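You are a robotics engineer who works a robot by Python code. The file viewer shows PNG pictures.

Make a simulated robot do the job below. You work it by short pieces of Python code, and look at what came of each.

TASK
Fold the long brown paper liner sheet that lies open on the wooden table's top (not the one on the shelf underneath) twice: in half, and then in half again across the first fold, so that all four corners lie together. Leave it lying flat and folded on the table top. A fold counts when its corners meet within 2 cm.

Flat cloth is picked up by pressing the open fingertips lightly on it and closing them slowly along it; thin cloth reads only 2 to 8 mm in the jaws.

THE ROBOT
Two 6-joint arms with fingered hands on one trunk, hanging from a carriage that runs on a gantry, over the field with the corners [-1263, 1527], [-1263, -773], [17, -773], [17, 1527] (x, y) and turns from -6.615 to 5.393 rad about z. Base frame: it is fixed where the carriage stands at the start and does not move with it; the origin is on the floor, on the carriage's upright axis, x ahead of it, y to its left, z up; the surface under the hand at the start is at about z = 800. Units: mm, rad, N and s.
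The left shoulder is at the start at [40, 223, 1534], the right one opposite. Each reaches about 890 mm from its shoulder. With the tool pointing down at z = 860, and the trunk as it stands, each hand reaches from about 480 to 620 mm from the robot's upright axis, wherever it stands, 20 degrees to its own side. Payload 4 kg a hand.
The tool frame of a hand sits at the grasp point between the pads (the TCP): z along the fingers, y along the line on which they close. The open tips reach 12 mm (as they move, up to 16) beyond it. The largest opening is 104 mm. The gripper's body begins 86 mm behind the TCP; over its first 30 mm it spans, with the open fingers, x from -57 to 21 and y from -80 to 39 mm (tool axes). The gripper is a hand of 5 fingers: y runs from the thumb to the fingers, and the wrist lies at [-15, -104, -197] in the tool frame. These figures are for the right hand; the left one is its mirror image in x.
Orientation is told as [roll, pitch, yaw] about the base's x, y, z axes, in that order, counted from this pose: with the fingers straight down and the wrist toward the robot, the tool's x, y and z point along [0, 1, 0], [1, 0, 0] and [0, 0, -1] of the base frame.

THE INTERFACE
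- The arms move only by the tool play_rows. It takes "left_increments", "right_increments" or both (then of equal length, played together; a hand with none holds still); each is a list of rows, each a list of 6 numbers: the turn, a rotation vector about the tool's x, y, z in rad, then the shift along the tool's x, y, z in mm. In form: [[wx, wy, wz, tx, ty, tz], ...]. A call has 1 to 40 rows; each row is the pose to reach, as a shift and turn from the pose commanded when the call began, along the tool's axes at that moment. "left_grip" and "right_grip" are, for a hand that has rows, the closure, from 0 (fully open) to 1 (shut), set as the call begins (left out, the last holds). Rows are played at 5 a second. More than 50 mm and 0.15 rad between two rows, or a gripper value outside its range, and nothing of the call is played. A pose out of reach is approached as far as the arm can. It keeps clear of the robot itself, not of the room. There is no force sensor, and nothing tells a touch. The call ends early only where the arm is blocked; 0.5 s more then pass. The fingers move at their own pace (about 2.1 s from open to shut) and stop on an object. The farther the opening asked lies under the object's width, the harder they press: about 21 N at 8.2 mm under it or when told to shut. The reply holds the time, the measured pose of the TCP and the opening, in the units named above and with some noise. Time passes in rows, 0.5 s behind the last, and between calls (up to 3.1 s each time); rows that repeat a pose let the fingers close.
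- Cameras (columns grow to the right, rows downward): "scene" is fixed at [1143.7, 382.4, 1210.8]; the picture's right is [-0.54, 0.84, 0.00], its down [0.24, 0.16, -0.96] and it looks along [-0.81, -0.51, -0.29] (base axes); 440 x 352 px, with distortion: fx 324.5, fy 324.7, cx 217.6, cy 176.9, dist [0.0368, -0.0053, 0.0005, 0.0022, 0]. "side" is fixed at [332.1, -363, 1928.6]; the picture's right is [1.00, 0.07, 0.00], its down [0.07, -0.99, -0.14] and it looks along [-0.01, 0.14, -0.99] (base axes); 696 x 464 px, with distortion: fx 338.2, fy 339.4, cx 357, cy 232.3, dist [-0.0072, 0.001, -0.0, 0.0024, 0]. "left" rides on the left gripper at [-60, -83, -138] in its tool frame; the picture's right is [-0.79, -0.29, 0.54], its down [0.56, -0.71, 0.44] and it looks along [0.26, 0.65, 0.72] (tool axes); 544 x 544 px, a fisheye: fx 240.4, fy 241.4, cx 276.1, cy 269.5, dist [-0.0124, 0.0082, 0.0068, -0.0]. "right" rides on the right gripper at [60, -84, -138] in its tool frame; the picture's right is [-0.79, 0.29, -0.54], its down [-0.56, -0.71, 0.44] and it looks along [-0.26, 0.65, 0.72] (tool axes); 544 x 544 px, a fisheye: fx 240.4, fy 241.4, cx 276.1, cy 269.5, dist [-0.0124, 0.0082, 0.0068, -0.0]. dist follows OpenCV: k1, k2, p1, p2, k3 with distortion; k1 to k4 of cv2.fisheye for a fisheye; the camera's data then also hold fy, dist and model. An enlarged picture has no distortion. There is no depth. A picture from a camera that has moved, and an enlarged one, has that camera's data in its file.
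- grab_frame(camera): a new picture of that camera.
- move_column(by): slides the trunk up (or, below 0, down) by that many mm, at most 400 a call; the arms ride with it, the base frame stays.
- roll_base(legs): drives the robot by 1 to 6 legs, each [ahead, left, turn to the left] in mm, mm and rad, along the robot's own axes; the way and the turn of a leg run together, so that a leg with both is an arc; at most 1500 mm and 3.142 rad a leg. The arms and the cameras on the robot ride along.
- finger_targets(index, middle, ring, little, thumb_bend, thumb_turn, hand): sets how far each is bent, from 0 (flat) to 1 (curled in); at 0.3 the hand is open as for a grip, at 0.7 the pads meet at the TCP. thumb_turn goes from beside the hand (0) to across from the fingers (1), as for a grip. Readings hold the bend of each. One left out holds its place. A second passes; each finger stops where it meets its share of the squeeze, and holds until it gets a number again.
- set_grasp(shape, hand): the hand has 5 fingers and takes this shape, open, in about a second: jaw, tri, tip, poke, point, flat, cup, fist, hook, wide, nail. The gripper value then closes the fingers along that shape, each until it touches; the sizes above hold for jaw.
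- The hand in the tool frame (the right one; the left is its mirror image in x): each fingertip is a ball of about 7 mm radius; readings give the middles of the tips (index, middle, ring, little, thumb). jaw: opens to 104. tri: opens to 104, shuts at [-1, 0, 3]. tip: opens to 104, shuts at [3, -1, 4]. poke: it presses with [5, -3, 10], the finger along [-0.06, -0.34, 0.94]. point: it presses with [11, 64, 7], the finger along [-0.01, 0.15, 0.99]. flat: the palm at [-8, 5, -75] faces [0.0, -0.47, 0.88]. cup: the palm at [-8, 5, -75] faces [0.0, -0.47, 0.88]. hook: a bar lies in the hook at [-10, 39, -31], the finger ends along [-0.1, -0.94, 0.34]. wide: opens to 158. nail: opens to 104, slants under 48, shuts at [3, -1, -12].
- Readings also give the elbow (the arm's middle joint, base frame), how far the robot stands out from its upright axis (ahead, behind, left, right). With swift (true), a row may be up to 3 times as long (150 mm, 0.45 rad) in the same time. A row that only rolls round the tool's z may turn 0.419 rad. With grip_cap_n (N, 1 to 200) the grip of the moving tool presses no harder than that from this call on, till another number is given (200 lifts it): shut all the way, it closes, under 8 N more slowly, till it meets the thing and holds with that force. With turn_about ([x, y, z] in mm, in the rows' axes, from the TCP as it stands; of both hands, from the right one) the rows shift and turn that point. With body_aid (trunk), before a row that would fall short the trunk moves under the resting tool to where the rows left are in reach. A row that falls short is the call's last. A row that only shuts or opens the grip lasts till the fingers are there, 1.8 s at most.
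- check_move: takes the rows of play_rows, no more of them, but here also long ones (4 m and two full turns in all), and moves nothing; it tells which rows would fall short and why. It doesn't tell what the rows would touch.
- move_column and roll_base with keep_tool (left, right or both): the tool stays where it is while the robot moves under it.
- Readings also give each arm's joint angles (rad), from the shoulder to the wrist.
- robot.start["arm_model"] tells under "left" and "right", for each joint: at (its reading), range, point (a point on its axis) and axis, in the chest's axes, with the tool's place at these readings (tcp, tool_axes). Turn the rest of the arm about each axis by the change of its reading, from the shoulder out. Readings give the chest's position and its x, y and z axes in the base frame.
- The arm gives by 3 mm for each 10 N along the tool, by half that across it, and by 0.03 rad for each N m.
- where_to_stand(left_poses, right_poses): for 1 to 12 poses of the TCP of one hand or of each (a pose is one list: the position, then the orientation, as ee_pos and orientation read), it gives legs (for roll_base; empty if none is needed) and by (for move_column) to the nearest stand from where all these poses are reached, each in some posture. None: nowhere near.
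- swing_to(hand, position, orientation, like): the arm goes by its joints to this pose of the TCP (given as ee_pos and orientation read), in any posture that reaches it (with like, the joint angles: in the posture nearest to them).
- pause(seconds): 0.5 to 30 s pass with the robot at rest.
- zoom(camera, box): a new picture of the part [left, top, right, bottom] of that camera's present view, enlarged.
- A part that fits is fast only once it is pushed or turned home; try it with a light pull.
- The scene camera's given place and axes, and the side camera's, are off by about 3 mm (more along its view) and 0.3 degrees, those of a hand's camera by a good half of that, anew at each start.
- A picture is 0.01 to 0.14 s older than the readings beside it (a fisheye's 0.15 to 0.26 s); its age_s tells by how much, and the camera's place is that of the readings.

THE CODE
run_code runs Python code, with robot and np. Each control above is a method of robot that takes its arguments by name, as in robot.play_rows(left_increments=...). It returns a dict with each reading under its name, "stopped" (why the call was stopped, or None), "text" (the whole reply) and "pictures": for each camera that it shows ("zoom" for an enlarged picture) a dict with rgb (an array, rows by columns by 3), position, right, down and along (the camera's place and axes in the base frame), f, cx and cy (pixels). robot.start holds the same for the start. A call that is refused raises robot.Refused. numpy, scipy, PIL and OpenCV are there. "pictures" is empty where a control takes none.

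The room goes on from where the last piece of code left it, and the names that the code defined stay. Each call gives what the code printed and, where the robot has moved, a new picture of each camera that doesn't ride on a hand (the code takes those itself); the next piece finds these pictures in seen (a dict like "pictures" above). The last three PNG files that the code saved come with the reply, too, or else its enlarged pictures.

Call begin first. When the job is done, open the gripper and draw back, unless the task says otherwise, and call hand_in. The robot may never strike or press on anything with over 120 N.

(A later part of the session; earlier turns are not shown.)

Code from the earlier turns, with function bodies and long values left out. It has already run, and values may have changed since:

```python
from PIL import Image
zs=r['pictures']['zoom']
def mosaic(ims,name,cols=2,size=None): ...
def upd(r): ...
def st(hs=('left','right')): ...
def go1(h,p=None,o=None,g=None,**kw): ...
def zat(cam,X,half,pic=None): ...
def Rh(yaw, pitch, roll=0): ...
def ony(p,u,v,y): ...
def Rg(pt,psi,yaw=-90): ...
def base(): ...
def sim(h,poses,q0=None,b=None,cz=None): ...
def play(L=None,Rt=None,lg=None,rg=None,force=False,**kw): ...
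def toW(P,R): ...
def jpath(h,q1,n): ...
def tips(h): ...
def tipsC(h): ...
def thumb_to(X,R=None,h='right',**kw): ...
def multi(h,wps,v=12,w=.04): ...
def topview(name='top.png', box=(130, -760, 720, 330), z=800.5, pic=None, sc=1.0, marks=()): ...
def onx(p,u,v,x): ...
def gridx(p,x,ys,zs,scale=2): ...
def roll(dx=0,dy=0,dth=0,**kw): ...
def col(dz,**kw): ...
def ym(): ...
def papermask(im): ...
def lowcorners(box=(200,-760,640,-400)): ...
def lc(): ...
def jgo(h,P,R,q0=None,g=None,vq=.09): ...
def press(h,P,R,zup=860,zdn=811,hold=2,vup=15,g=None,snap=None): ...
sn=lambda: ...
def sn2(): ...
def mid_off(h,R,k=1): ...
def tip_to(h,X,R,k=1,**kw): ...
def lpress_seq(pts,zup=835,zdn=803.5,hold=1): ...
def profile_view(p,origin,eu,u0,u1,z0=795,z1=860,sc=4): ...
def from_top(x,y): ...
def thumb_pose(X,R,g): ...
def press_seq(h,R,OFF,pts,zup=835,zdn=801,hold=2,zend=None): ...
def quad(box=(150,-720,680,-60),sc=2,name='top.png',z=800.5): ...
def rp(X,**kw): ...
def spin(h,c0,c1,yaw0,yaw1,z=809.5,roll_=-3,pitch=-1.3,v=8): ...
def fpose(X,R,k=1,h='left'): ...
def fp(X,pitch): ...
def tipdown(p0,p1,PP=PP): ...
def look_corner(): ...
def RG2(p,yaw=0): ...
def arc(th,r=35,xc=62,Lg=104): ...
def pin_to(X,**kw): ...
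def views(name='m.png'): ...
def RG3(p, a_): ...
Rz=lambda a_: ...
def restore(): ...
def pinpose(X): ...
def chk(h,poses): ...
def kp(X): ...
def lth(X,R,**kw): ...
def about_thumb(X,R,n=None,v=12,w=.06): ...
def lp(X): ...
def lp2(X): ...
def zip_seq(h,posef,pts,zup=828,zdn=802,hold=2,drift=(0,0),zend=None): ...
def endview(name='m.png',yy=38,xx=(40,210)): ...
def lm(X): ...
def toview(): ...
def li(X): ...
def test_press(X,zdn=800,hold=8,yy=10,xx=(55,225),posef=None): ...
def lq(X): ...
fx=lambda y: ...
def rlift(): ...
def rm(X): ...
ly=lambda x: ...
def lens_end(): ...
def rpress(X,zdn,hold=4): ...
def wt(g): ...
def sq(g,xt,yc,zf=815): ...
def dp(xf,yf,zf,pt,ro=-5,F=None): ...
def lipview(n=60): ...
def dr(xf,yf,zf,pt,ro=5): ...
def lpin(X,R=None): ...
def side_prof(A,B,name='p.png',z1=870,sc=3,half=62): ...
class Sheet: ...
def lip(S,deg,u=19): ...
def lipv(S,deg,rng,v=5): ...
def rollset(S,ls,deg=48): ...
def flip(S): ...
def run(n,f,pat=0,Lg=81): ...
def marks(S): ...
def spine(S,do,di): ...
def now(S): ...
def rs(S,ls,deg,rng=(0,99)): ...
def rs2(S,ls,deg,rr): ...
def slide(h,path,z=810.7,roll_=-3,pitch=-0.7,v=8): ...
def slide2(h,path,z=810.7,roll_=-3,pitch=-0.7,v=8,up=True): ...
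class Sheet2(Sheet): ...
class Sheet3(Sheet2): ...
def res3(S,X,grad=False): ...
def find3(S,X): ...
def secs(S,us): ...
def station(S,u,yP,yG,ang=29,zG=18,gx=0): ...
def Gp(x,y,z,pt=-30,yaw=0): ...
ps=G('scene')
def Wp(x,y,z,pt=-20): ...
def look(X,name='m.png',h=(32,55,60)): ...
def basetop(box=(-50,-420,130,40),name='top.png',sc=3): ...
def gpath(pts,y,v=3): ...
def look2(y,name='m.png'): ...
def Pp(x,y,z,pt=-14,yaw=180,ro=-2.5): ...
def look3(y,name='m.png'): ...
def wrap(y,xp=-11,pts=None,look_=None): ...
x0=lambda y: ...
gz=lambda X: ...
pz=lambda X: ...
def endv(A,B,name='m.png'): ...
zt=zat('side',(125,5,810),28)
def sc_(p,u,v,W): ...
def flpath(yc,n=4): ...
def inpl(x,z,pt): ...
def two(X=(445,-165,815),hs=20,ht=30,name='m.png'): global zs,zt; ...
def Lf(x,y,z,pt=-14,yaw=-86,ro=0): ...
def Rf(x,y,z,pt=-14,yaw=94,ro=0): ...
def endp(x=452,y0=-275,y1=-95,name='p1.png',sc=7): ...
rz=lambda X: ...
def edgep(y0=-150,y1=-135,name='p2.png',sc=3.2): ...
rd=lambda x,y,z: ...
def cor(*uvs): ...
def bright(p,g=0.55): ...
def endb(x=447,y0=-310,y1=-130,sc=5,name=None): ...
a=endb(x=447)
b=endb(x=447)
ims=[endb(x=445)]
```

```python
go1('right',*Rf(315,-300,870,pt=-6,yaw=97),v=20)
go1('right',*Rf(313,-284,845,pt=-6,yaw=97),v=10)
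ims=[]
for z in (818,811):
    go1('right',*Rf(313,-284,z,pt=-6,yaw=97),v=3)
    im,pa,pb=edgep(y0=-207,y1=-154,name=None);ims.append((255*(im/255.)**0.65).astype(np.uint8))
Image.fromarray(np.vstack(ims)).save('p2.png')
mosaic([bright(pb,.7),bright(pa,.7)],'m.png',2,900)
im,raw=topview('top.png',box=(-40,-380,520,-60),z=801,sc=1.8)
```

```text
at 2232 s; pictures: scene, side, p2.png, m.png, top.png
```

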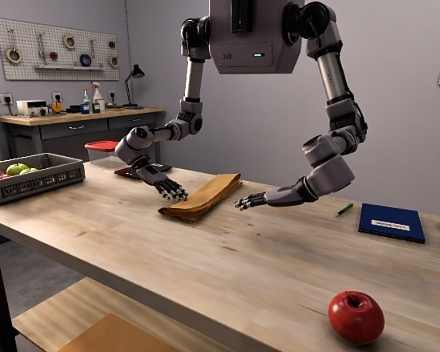

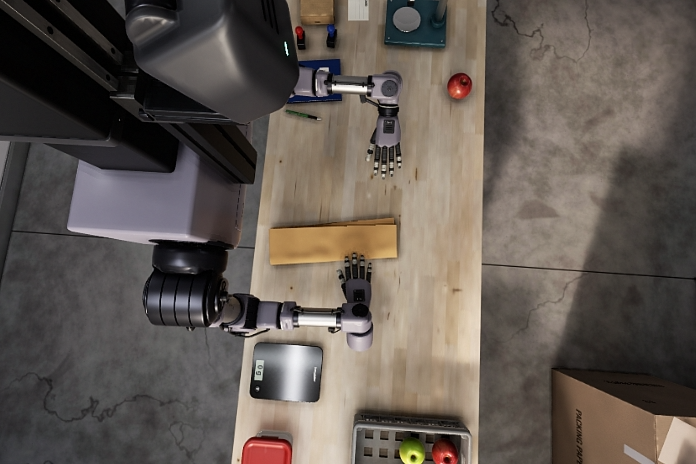

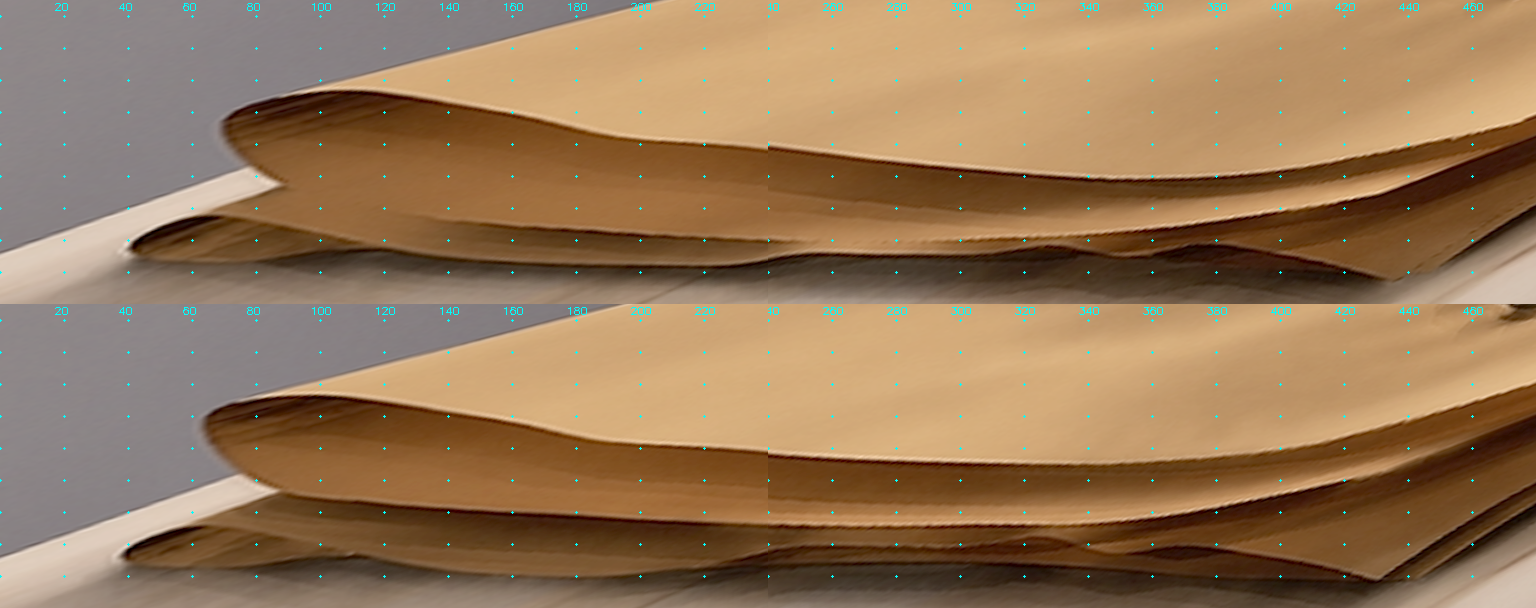

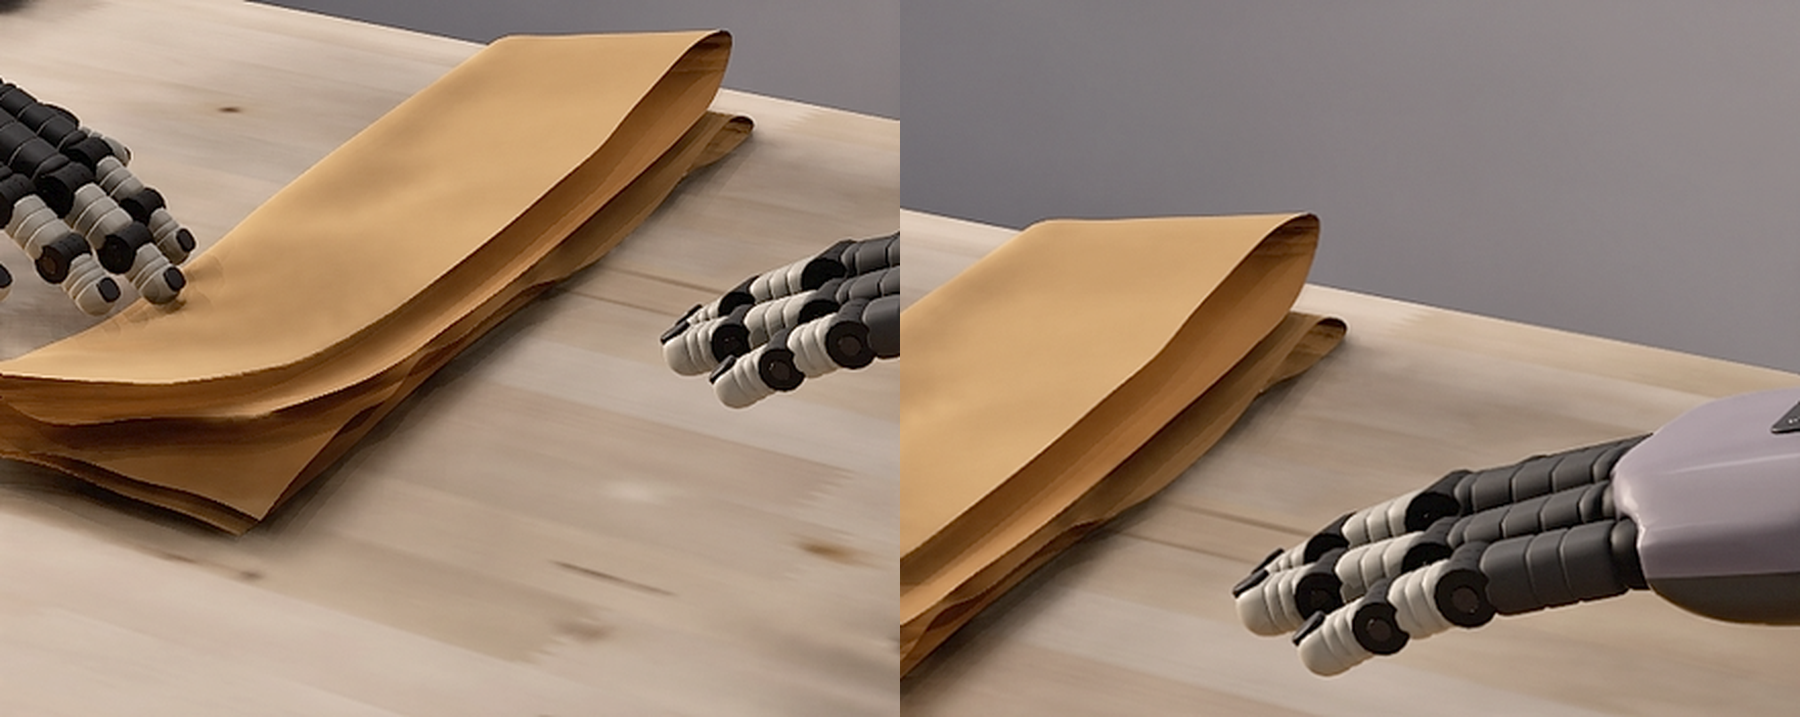

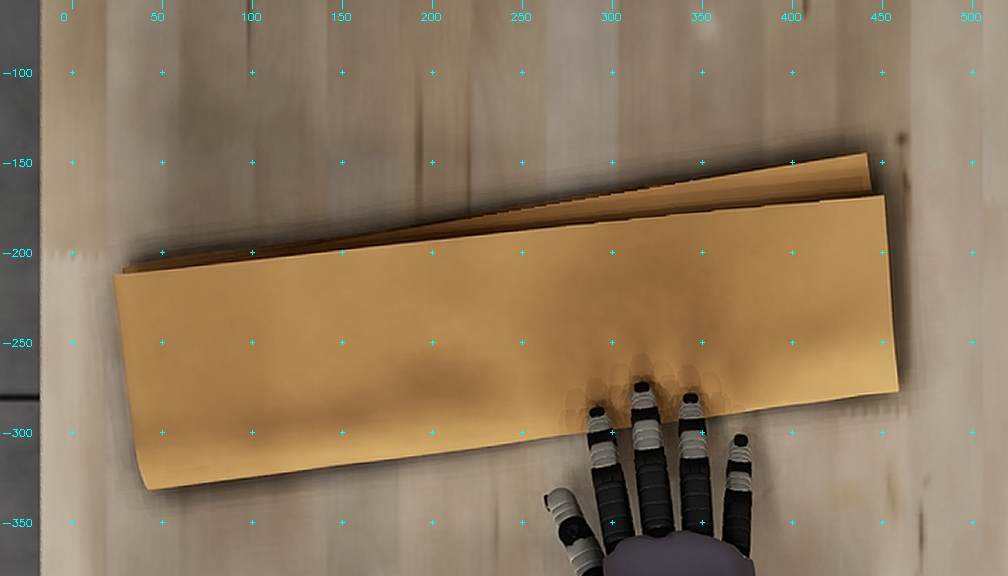

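```python
go1('right',*Rf(313,-284,835,pt=-6,yaw=97),v=4)
go1('right',*Rf(400,-260,900,pt=-6,yaw=97),v=20)
go1('left',*Lf(440,-60,905,yaw=-88),v=25)
print(base())
roll(-150,-30,0)
print(base());st()
im,raw=topview('top.png',box=(-140,-380,520,-60),z=801,sc=1.6)
```

```text
((14.1, -183.0, 0.01), 1372.1)
((-131.7, -214.7, 0.01), 1372.1)
left [281.    6.3 859.8] [-0.001 -0.244 -1.533] w 0.0 err [0. 0. 0.] q [0.117, 0.295, 0.0, 1.634, 1.189, -1.648, -1.405]
right [ 257.8 -393.5  870.7] [-0.001 -0.101  1.693] w 95.8 err [0. 0. 0.] q [0.086, 0.127, 0.0, 1.791, 0.916, -1.848, -1.419]
at 2239 s; pictures: scene, side, top.png
```

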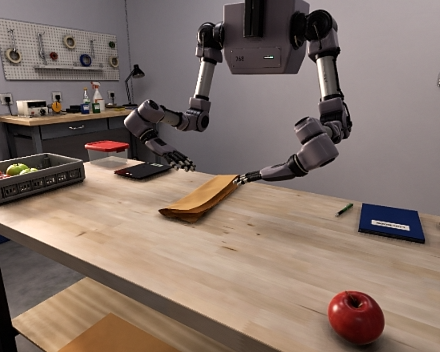

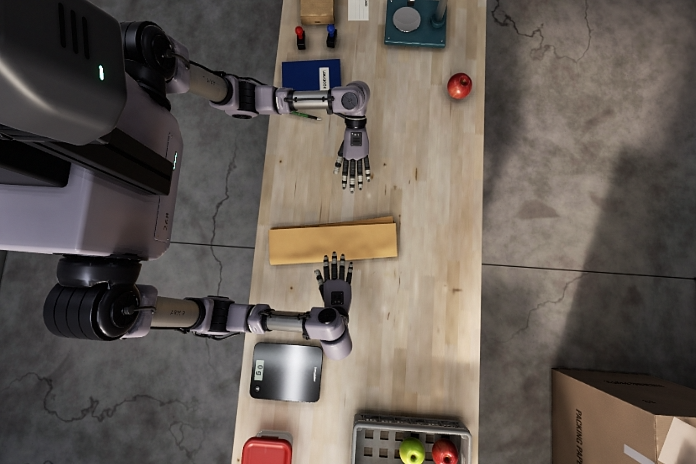

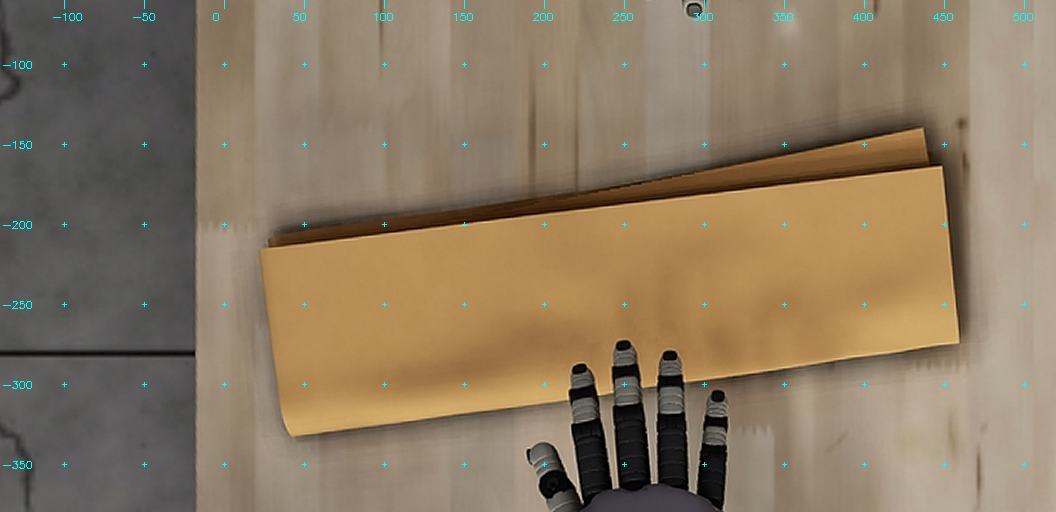

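```python
P0=Rf(300,-232,806,pt=-11,yaw=97);P1=Rf(172,-220,806,pt=-11,yaw=90)
print(chk('right',[Rf(300,-232,870,pt=-11,yaw=97),P0,P1])[:120])
go1('right',*Rf(300,-232,875,pt=-11,yaw=97),v=20)
go1('right',*Rf(300,-232,825,pt=-11,yaw=97),v=8)
go1('right',*P0,v=3);print(tips('right').round(1))
go1('right',*P1,v=8,w=.02)
go1('right',*Rf(172,-220,840,pt=-11,yaw=90),v=5)
go1('right',*Rf(260,-290,900,pt=-8,yaw=90),v=20)
im,raw=topview('top.png',box=(-140,-380,520,-60),z=801,sc=1.6)
endb(x=320,y0=-300,y1=-120,sc=7,name='p1.png')
two((320,-205,815),hs=20,ht=32);mosaic([bright(zs,.7),zt],'m.png',2,900)
```

```text
every row is in reach
right fingertips at the last pose, as now bent (base frame): [[147.0, -233.0, 810.0], [172.0, -222
[[ 277.5 -247.3  812.2]
 [ 301.2 -232.7  809.6]
 [ 326.4 -238.7  810.8]
 [ 354.1 -260.9  816.1]
 [ 258.9 -292.9  825.4]]
at 2252 s; pictures: scene, side, top.png, p1.png, m.png
```

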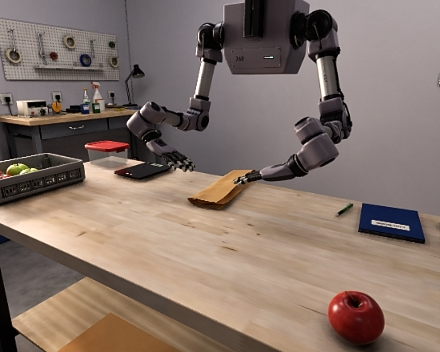

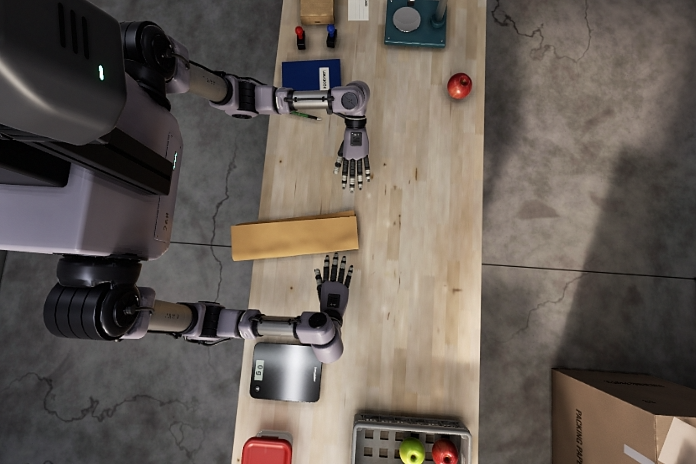

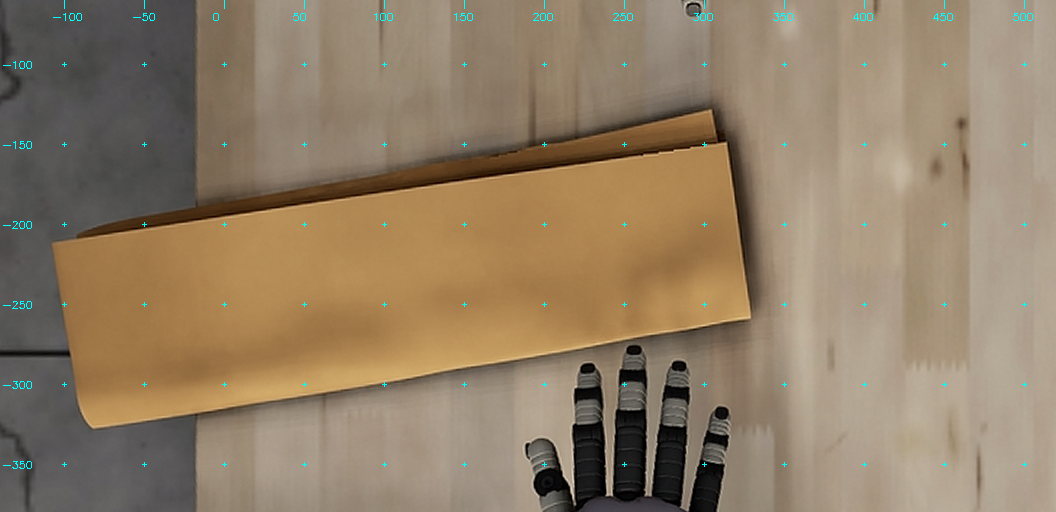

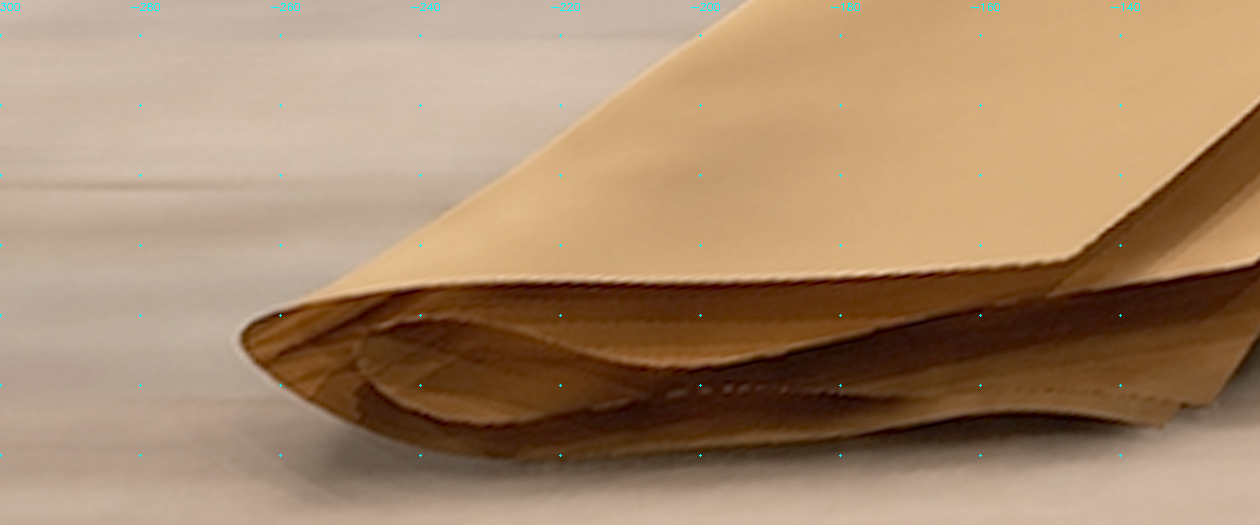

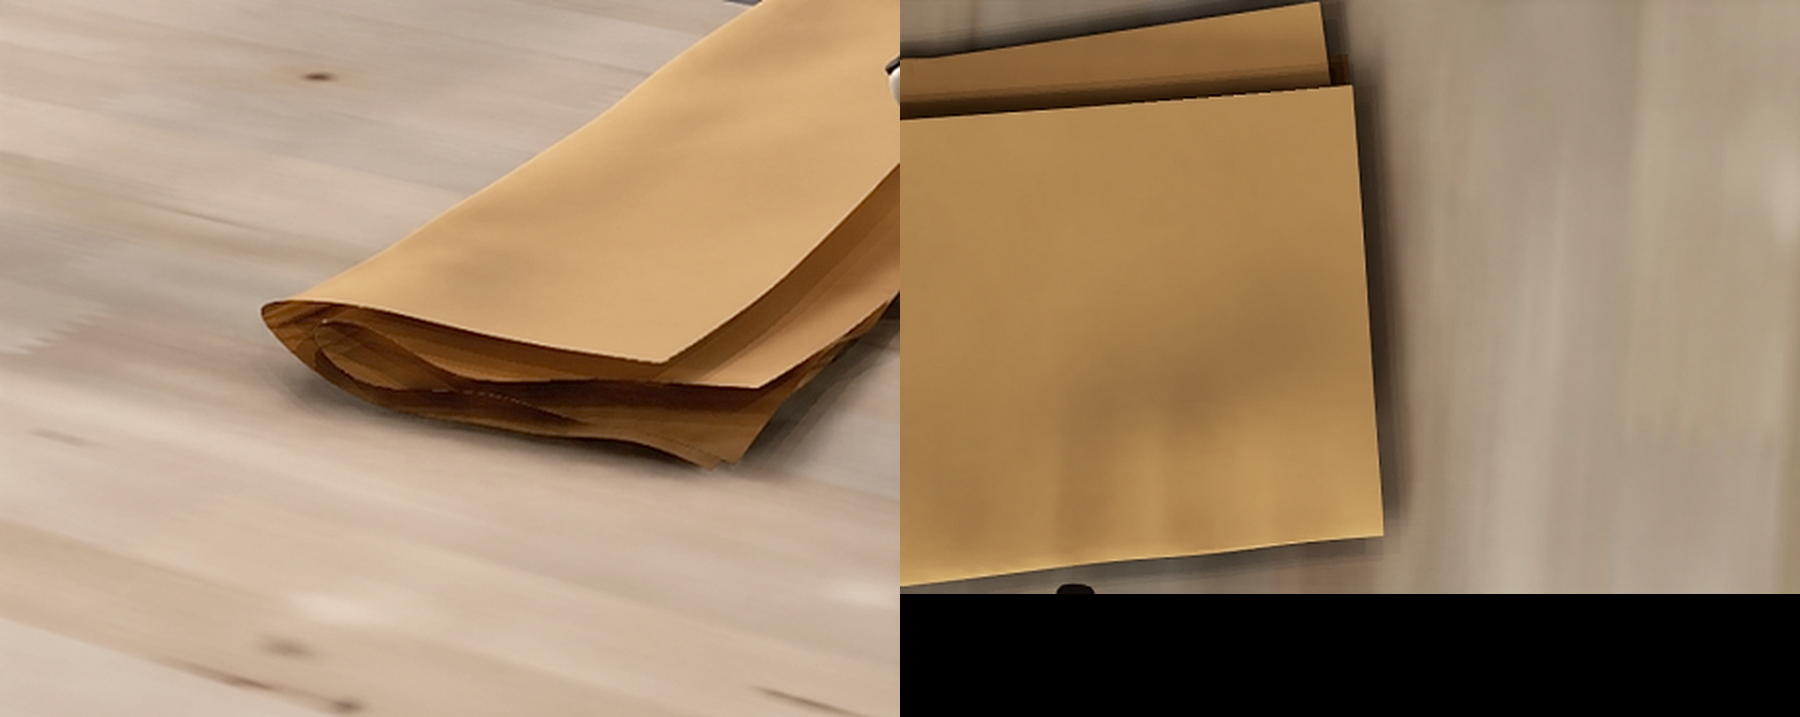

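```python
PF=dict(O=np.array([313.5,-141.]),a=8.3)
def W(u,v):
    a=np.radians(PF['a']);return PF['O']+u*np.array([np.cos(a),np.sin(a)])+v*np.array([-np.sin(a),np.cos(a)])
def UV(X):
    a=np.radians(PF['a']);X=np.atleast_2d(X);d=X[:,:2]-PF['O'];return np.c_[d@[np.cos(a),np.sin(a)],d@[-np.sin(a),np.cos(a)],X[:,2:]].round(1)
def Lu(u,v,z,pt=-14,dy=0): p=W(u,v);return Lf(p[0],p[1],z,pt=pt,yaw=-91+PF['a']+dy)
def Ru(u,v,z,pt=-6,dy=0): p=W(u,v);return Rf(p[0],p[1],z,pt=pt,yaw=90+PF['a']+dy)
def Rj(u,v,z,pt=0): p=W(u,v);return (np.array([p[0],p[1],z]),Rh(90+PF['a'],pt,0))
def endu(u=-2,v0=-145,v1=35,sc=5,name=None,g=.65):
    a=np.radians(PF['a']);c=W(u,(v0+v1)/2);p=zat('scene',(c[0],c[1],820),(v1-v0)/180*32,ps)
    o=W(u,0);im=profile_view(p,(o[0],o[1],0),np.array([-np.sin(a),np.cos(a),0]),v0,v1,790,865,sc);im=(255*(im/255.)**g).astype(np.uint8)
    if name: Image.fromarray(im).save(name)
    return im
def twou(u=-10,v=-50,hs=20,ht=32):
    c=W(u,v);two((c[0],c[1],815),hs=hs,ht=ht);mosaic([bright(zs,.7),zt],'m.png',2,900)
go1('right',*Rj(-42,-230,895),v=25,w=.08)
upd(robot.set_grasp(shape='jaw',hand='right'))
go1('right',*Rj(-42,-205,835),g=0,v=12)
go1('right',*Rj(-42,-203,814),v=5)
robot.pause(seconds=1);upd(robot.pause(seconds=.5))
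print(UV(tips('right')))
go1('left',*Lu(-14,45,830),v=25)
go1('left',*Lu(-14,25,814),v=6)
ims=[endu()]
go1('right',*Rj(-42,-189,814),v=3)
go1('left',*Lu(-14,0,814),v=4)
go1('left',*Lu(-16,-4,821),v=3)
ims.append(endu())
Image.fromarray(np.vstack(ims)).save('p1.png');twou()
```

```text
[[ -53.4 -142.5  810.5]
 [ -32.7 -142.6  809.8]
 [ -11.4 -143.4  812.5]
 [  12.  -147.2  832.1]
 [ -43.3 -261.4  811.3]]
at 2265 s; pictures: scene, side, p1.png, m.png
```

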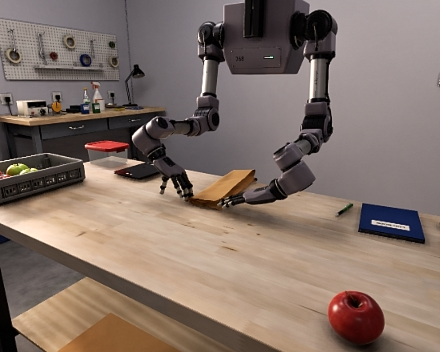

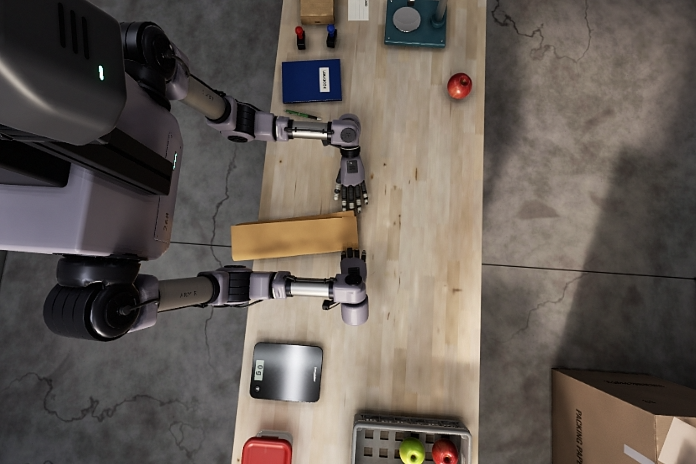

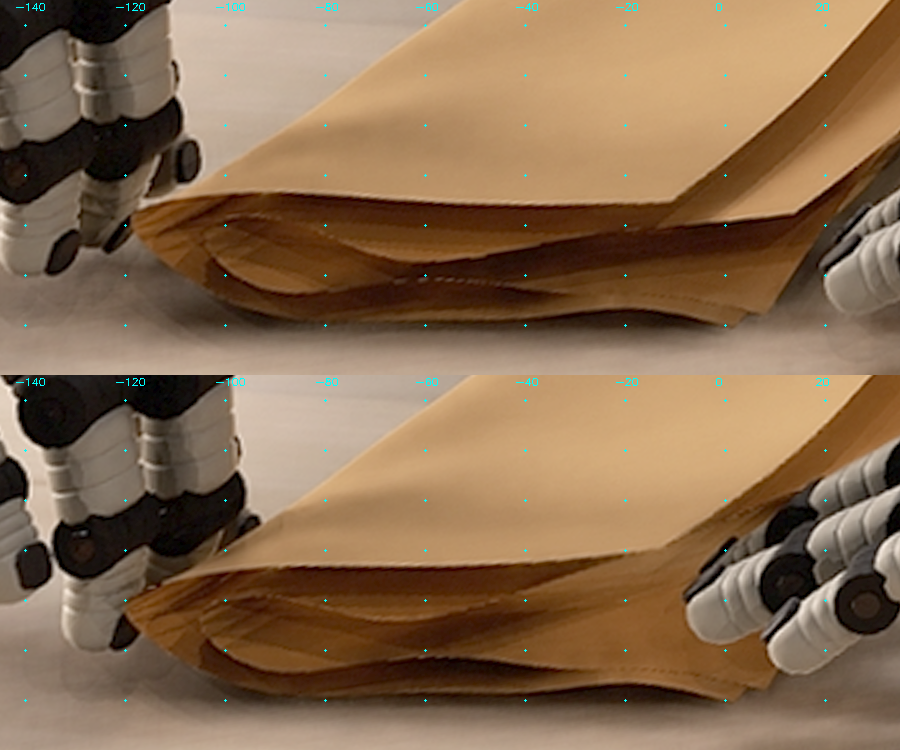

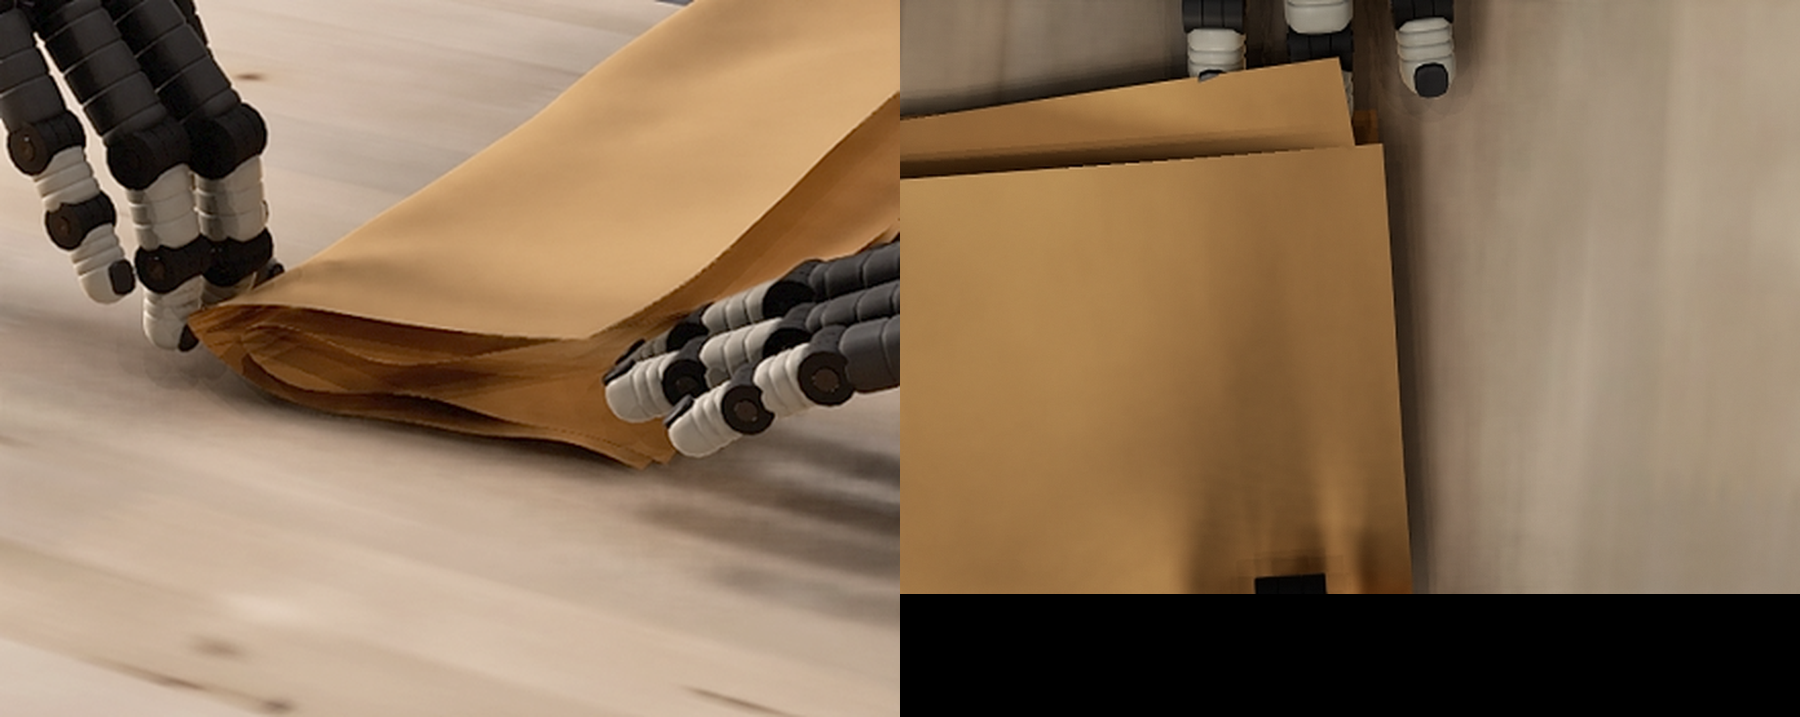

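```python
go1('left',*Lu(-17,-8,825),v=3)
go1('left',*Lu(-22,-30,821),v=3)
go1('left',*Lu(-25,-50,819),v=3)
go1('left',*Lu(-25,-50,809),v=2.5)
ims=[endu()]
for v in (-57,-64):
    go1('left',*Lu(-25,v,809),v=2);ims.append(endu())
print(UV(tips('left')))
Image.fromarray(np.vstack(ims)).save('p1.png');twou()
```

```text
[[-51.3 -53.5 809.7]
 [-26.1 -64.9 807.6]
 [ -0.9 -56.5 812. ]
 [ 24.1 -32.3 816.8]
 [-75.8  -8.5 822.5]]
at 2273 s; pictures: scene, side, p1.png, m.png
```

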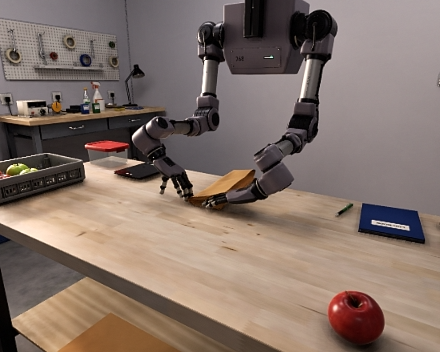

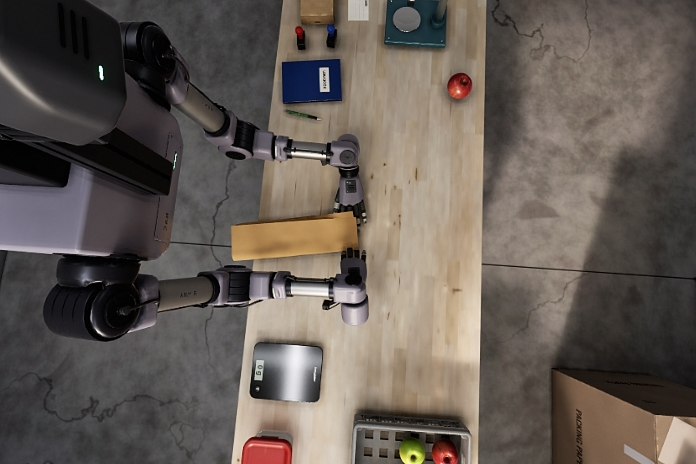

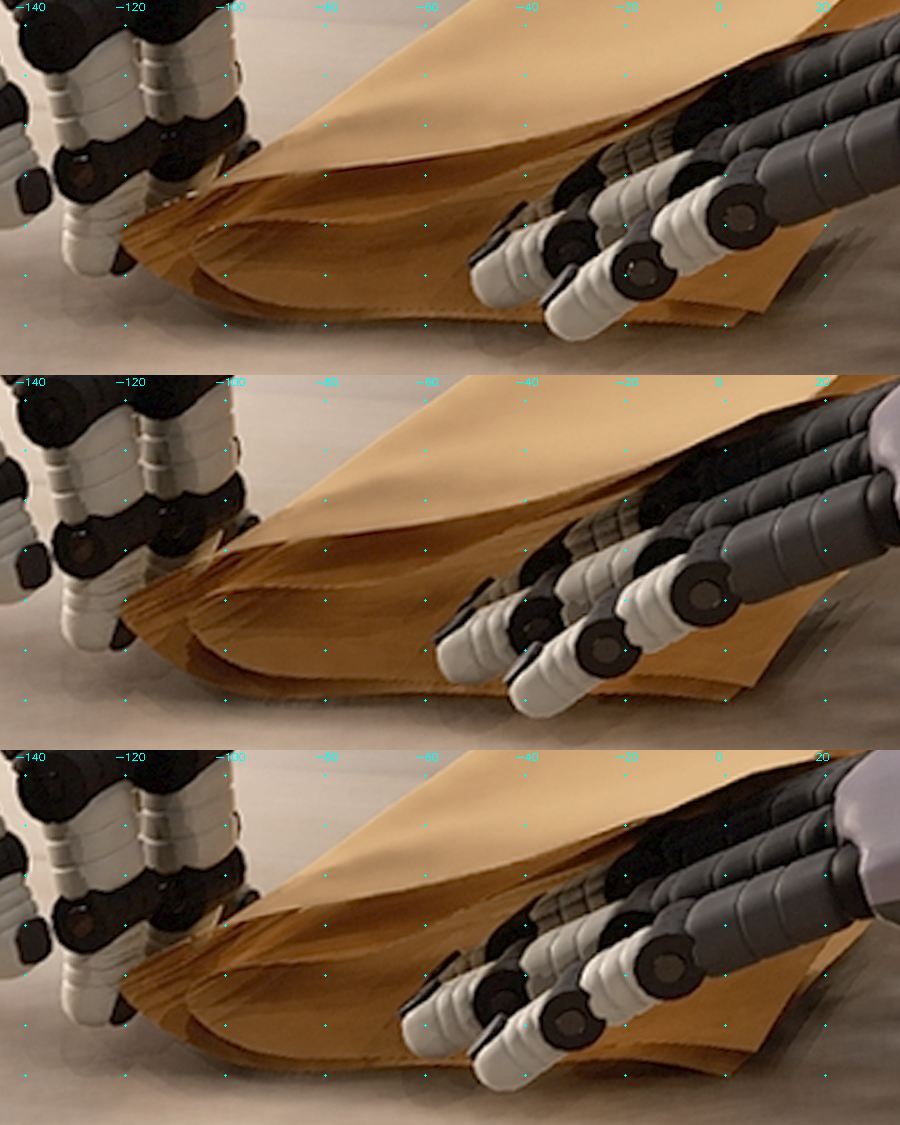

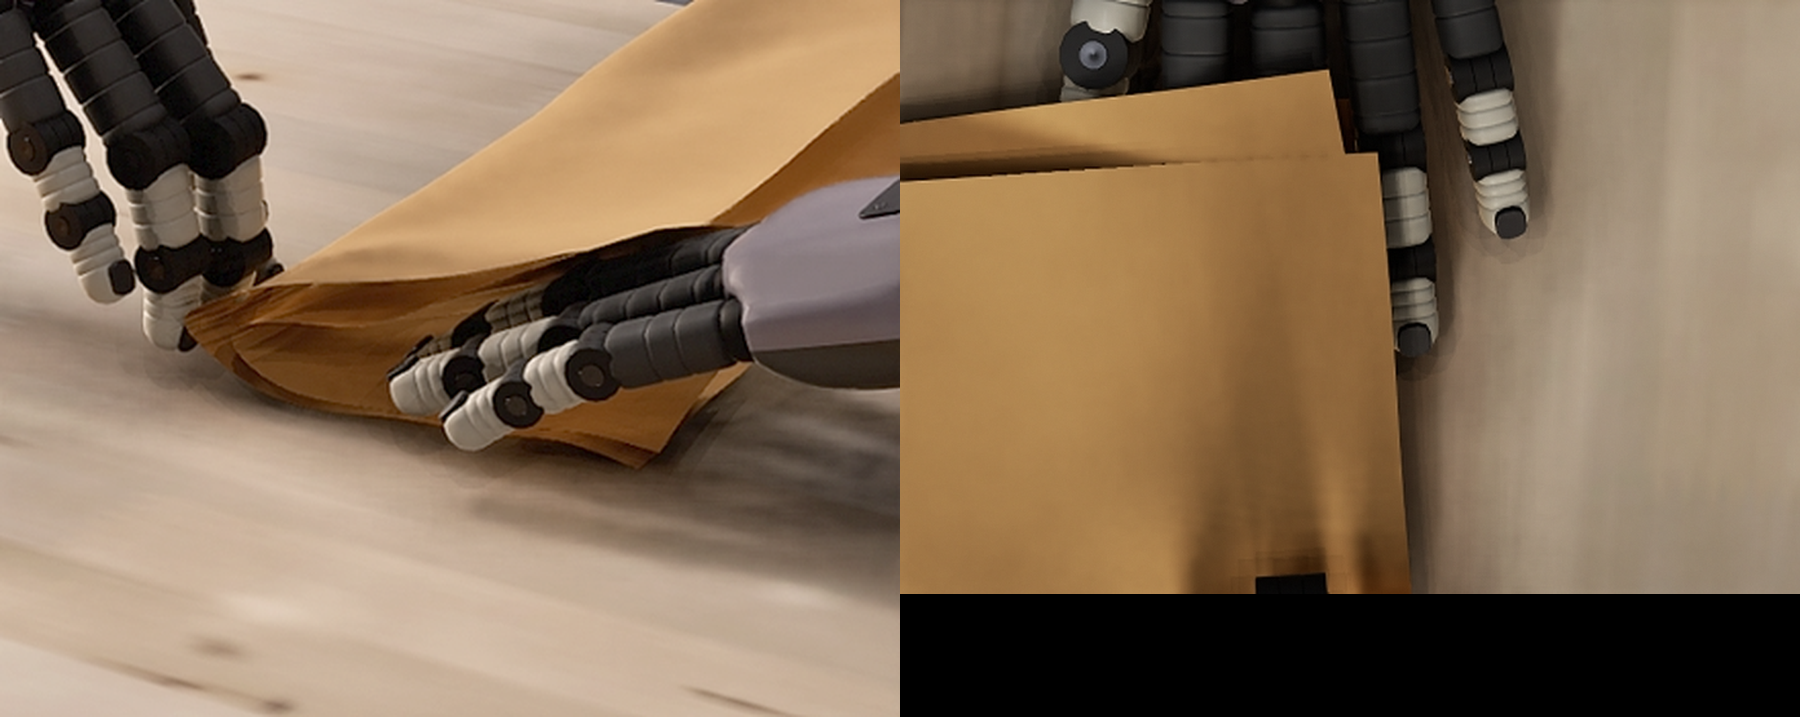

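```python
go1('left',*Lu(-25,-64,805.5),v=2)
ims=[endu()]
for v in (-69,-74):
    go1('left',*Lu(-25,v,805.5),v=2);ims.append(endu())
print(UV(tips('left')))
Image.fromarray(np.vstack(ims)).save('p1.png');twou()
```

```text
[[-50.2 -61.8 808.3]
 [-25.2 -73.5 807.5]
 [  0.3 -64.8 810.5]
 [ 25.3 -40.6 815.2]
 [-74.6 -16.7 820.9]]
at 2276 s; pictures: scene, side, p1.png, m.png
```

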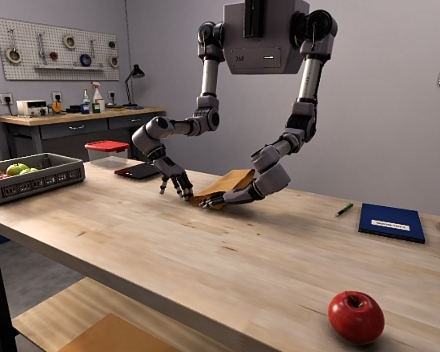

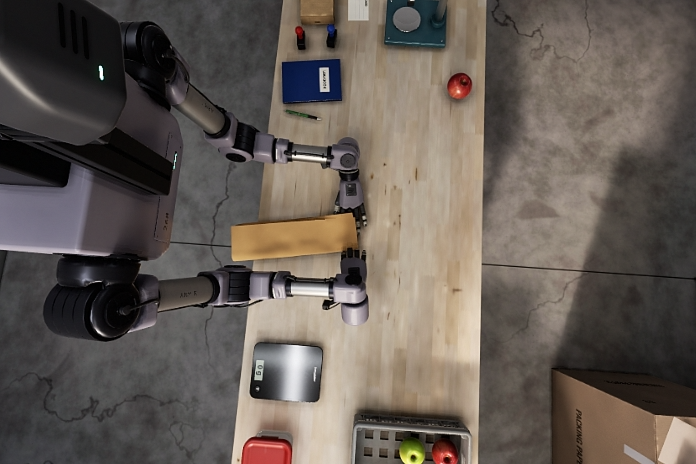

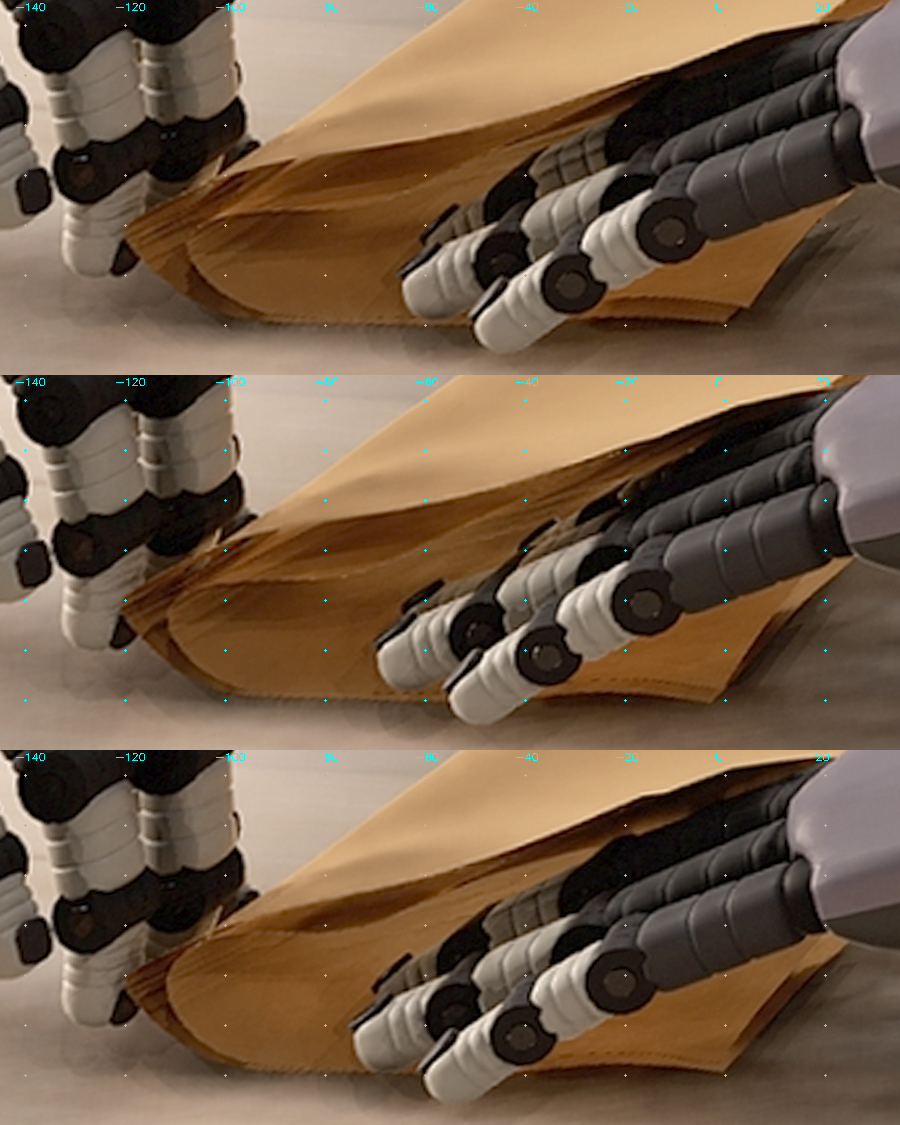

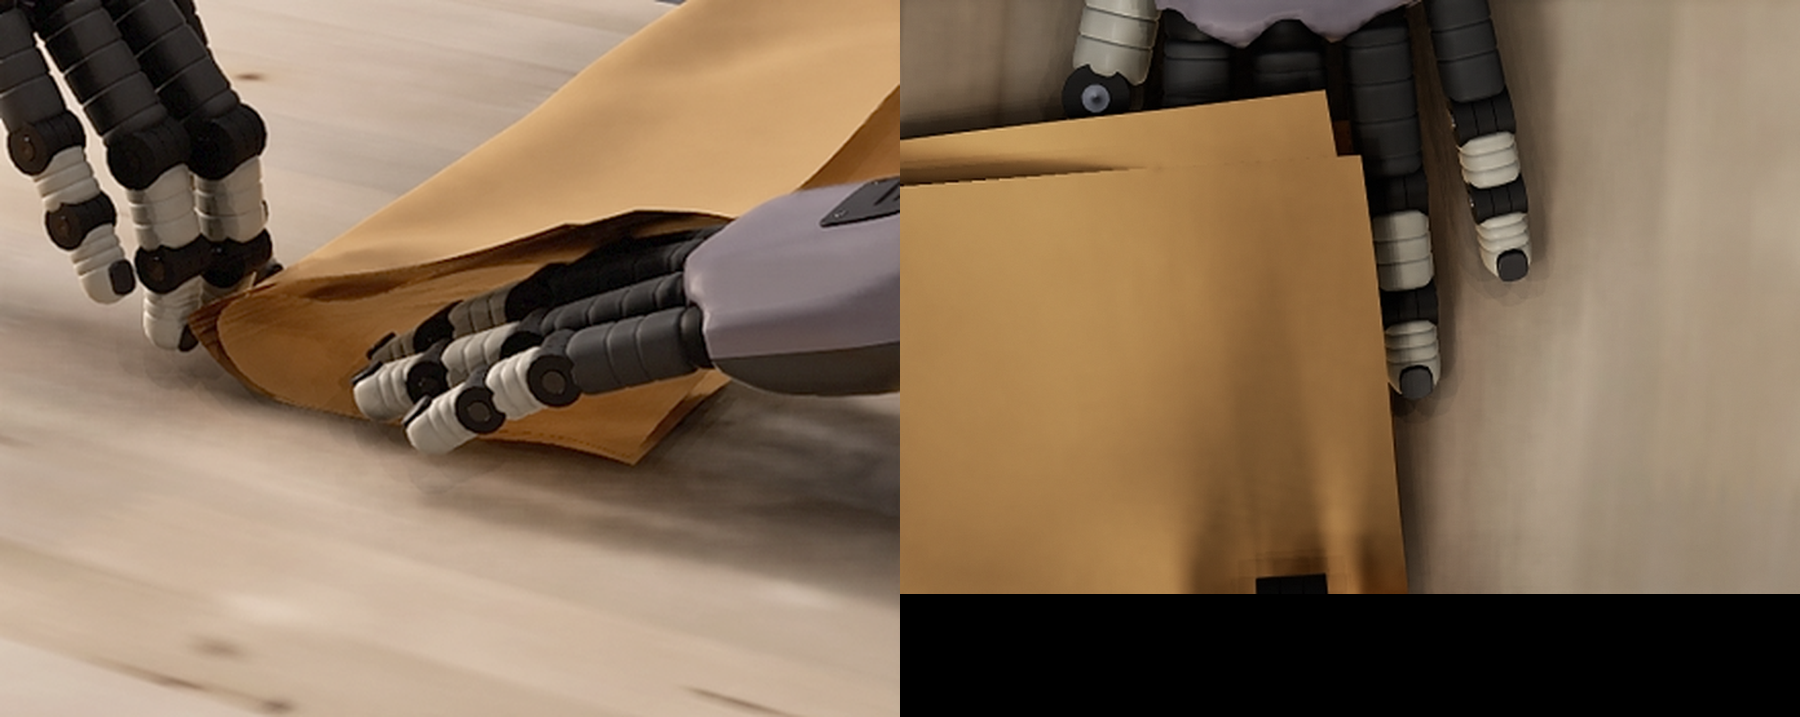

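```python
go1('left',*Lu(-25,-72,812.5),v=2.5)
go1('left',*Lu(30,-66,813),v=4)
go1('left',*Lu(70,-50,814),v=5)
go1('left',*Lu(70,-10,860),v=20)
go1('left',*Lu(-20,130,900),v=30)
go1('right',*Rj(-42,-215,816),v=5)
go1('right',*Rj(-42,-230,890),v=20)
endu(sc=7,name='p1.png');twou()
```

```text
at 2288 s; pictures: scene, side, p1.png, m.png
```

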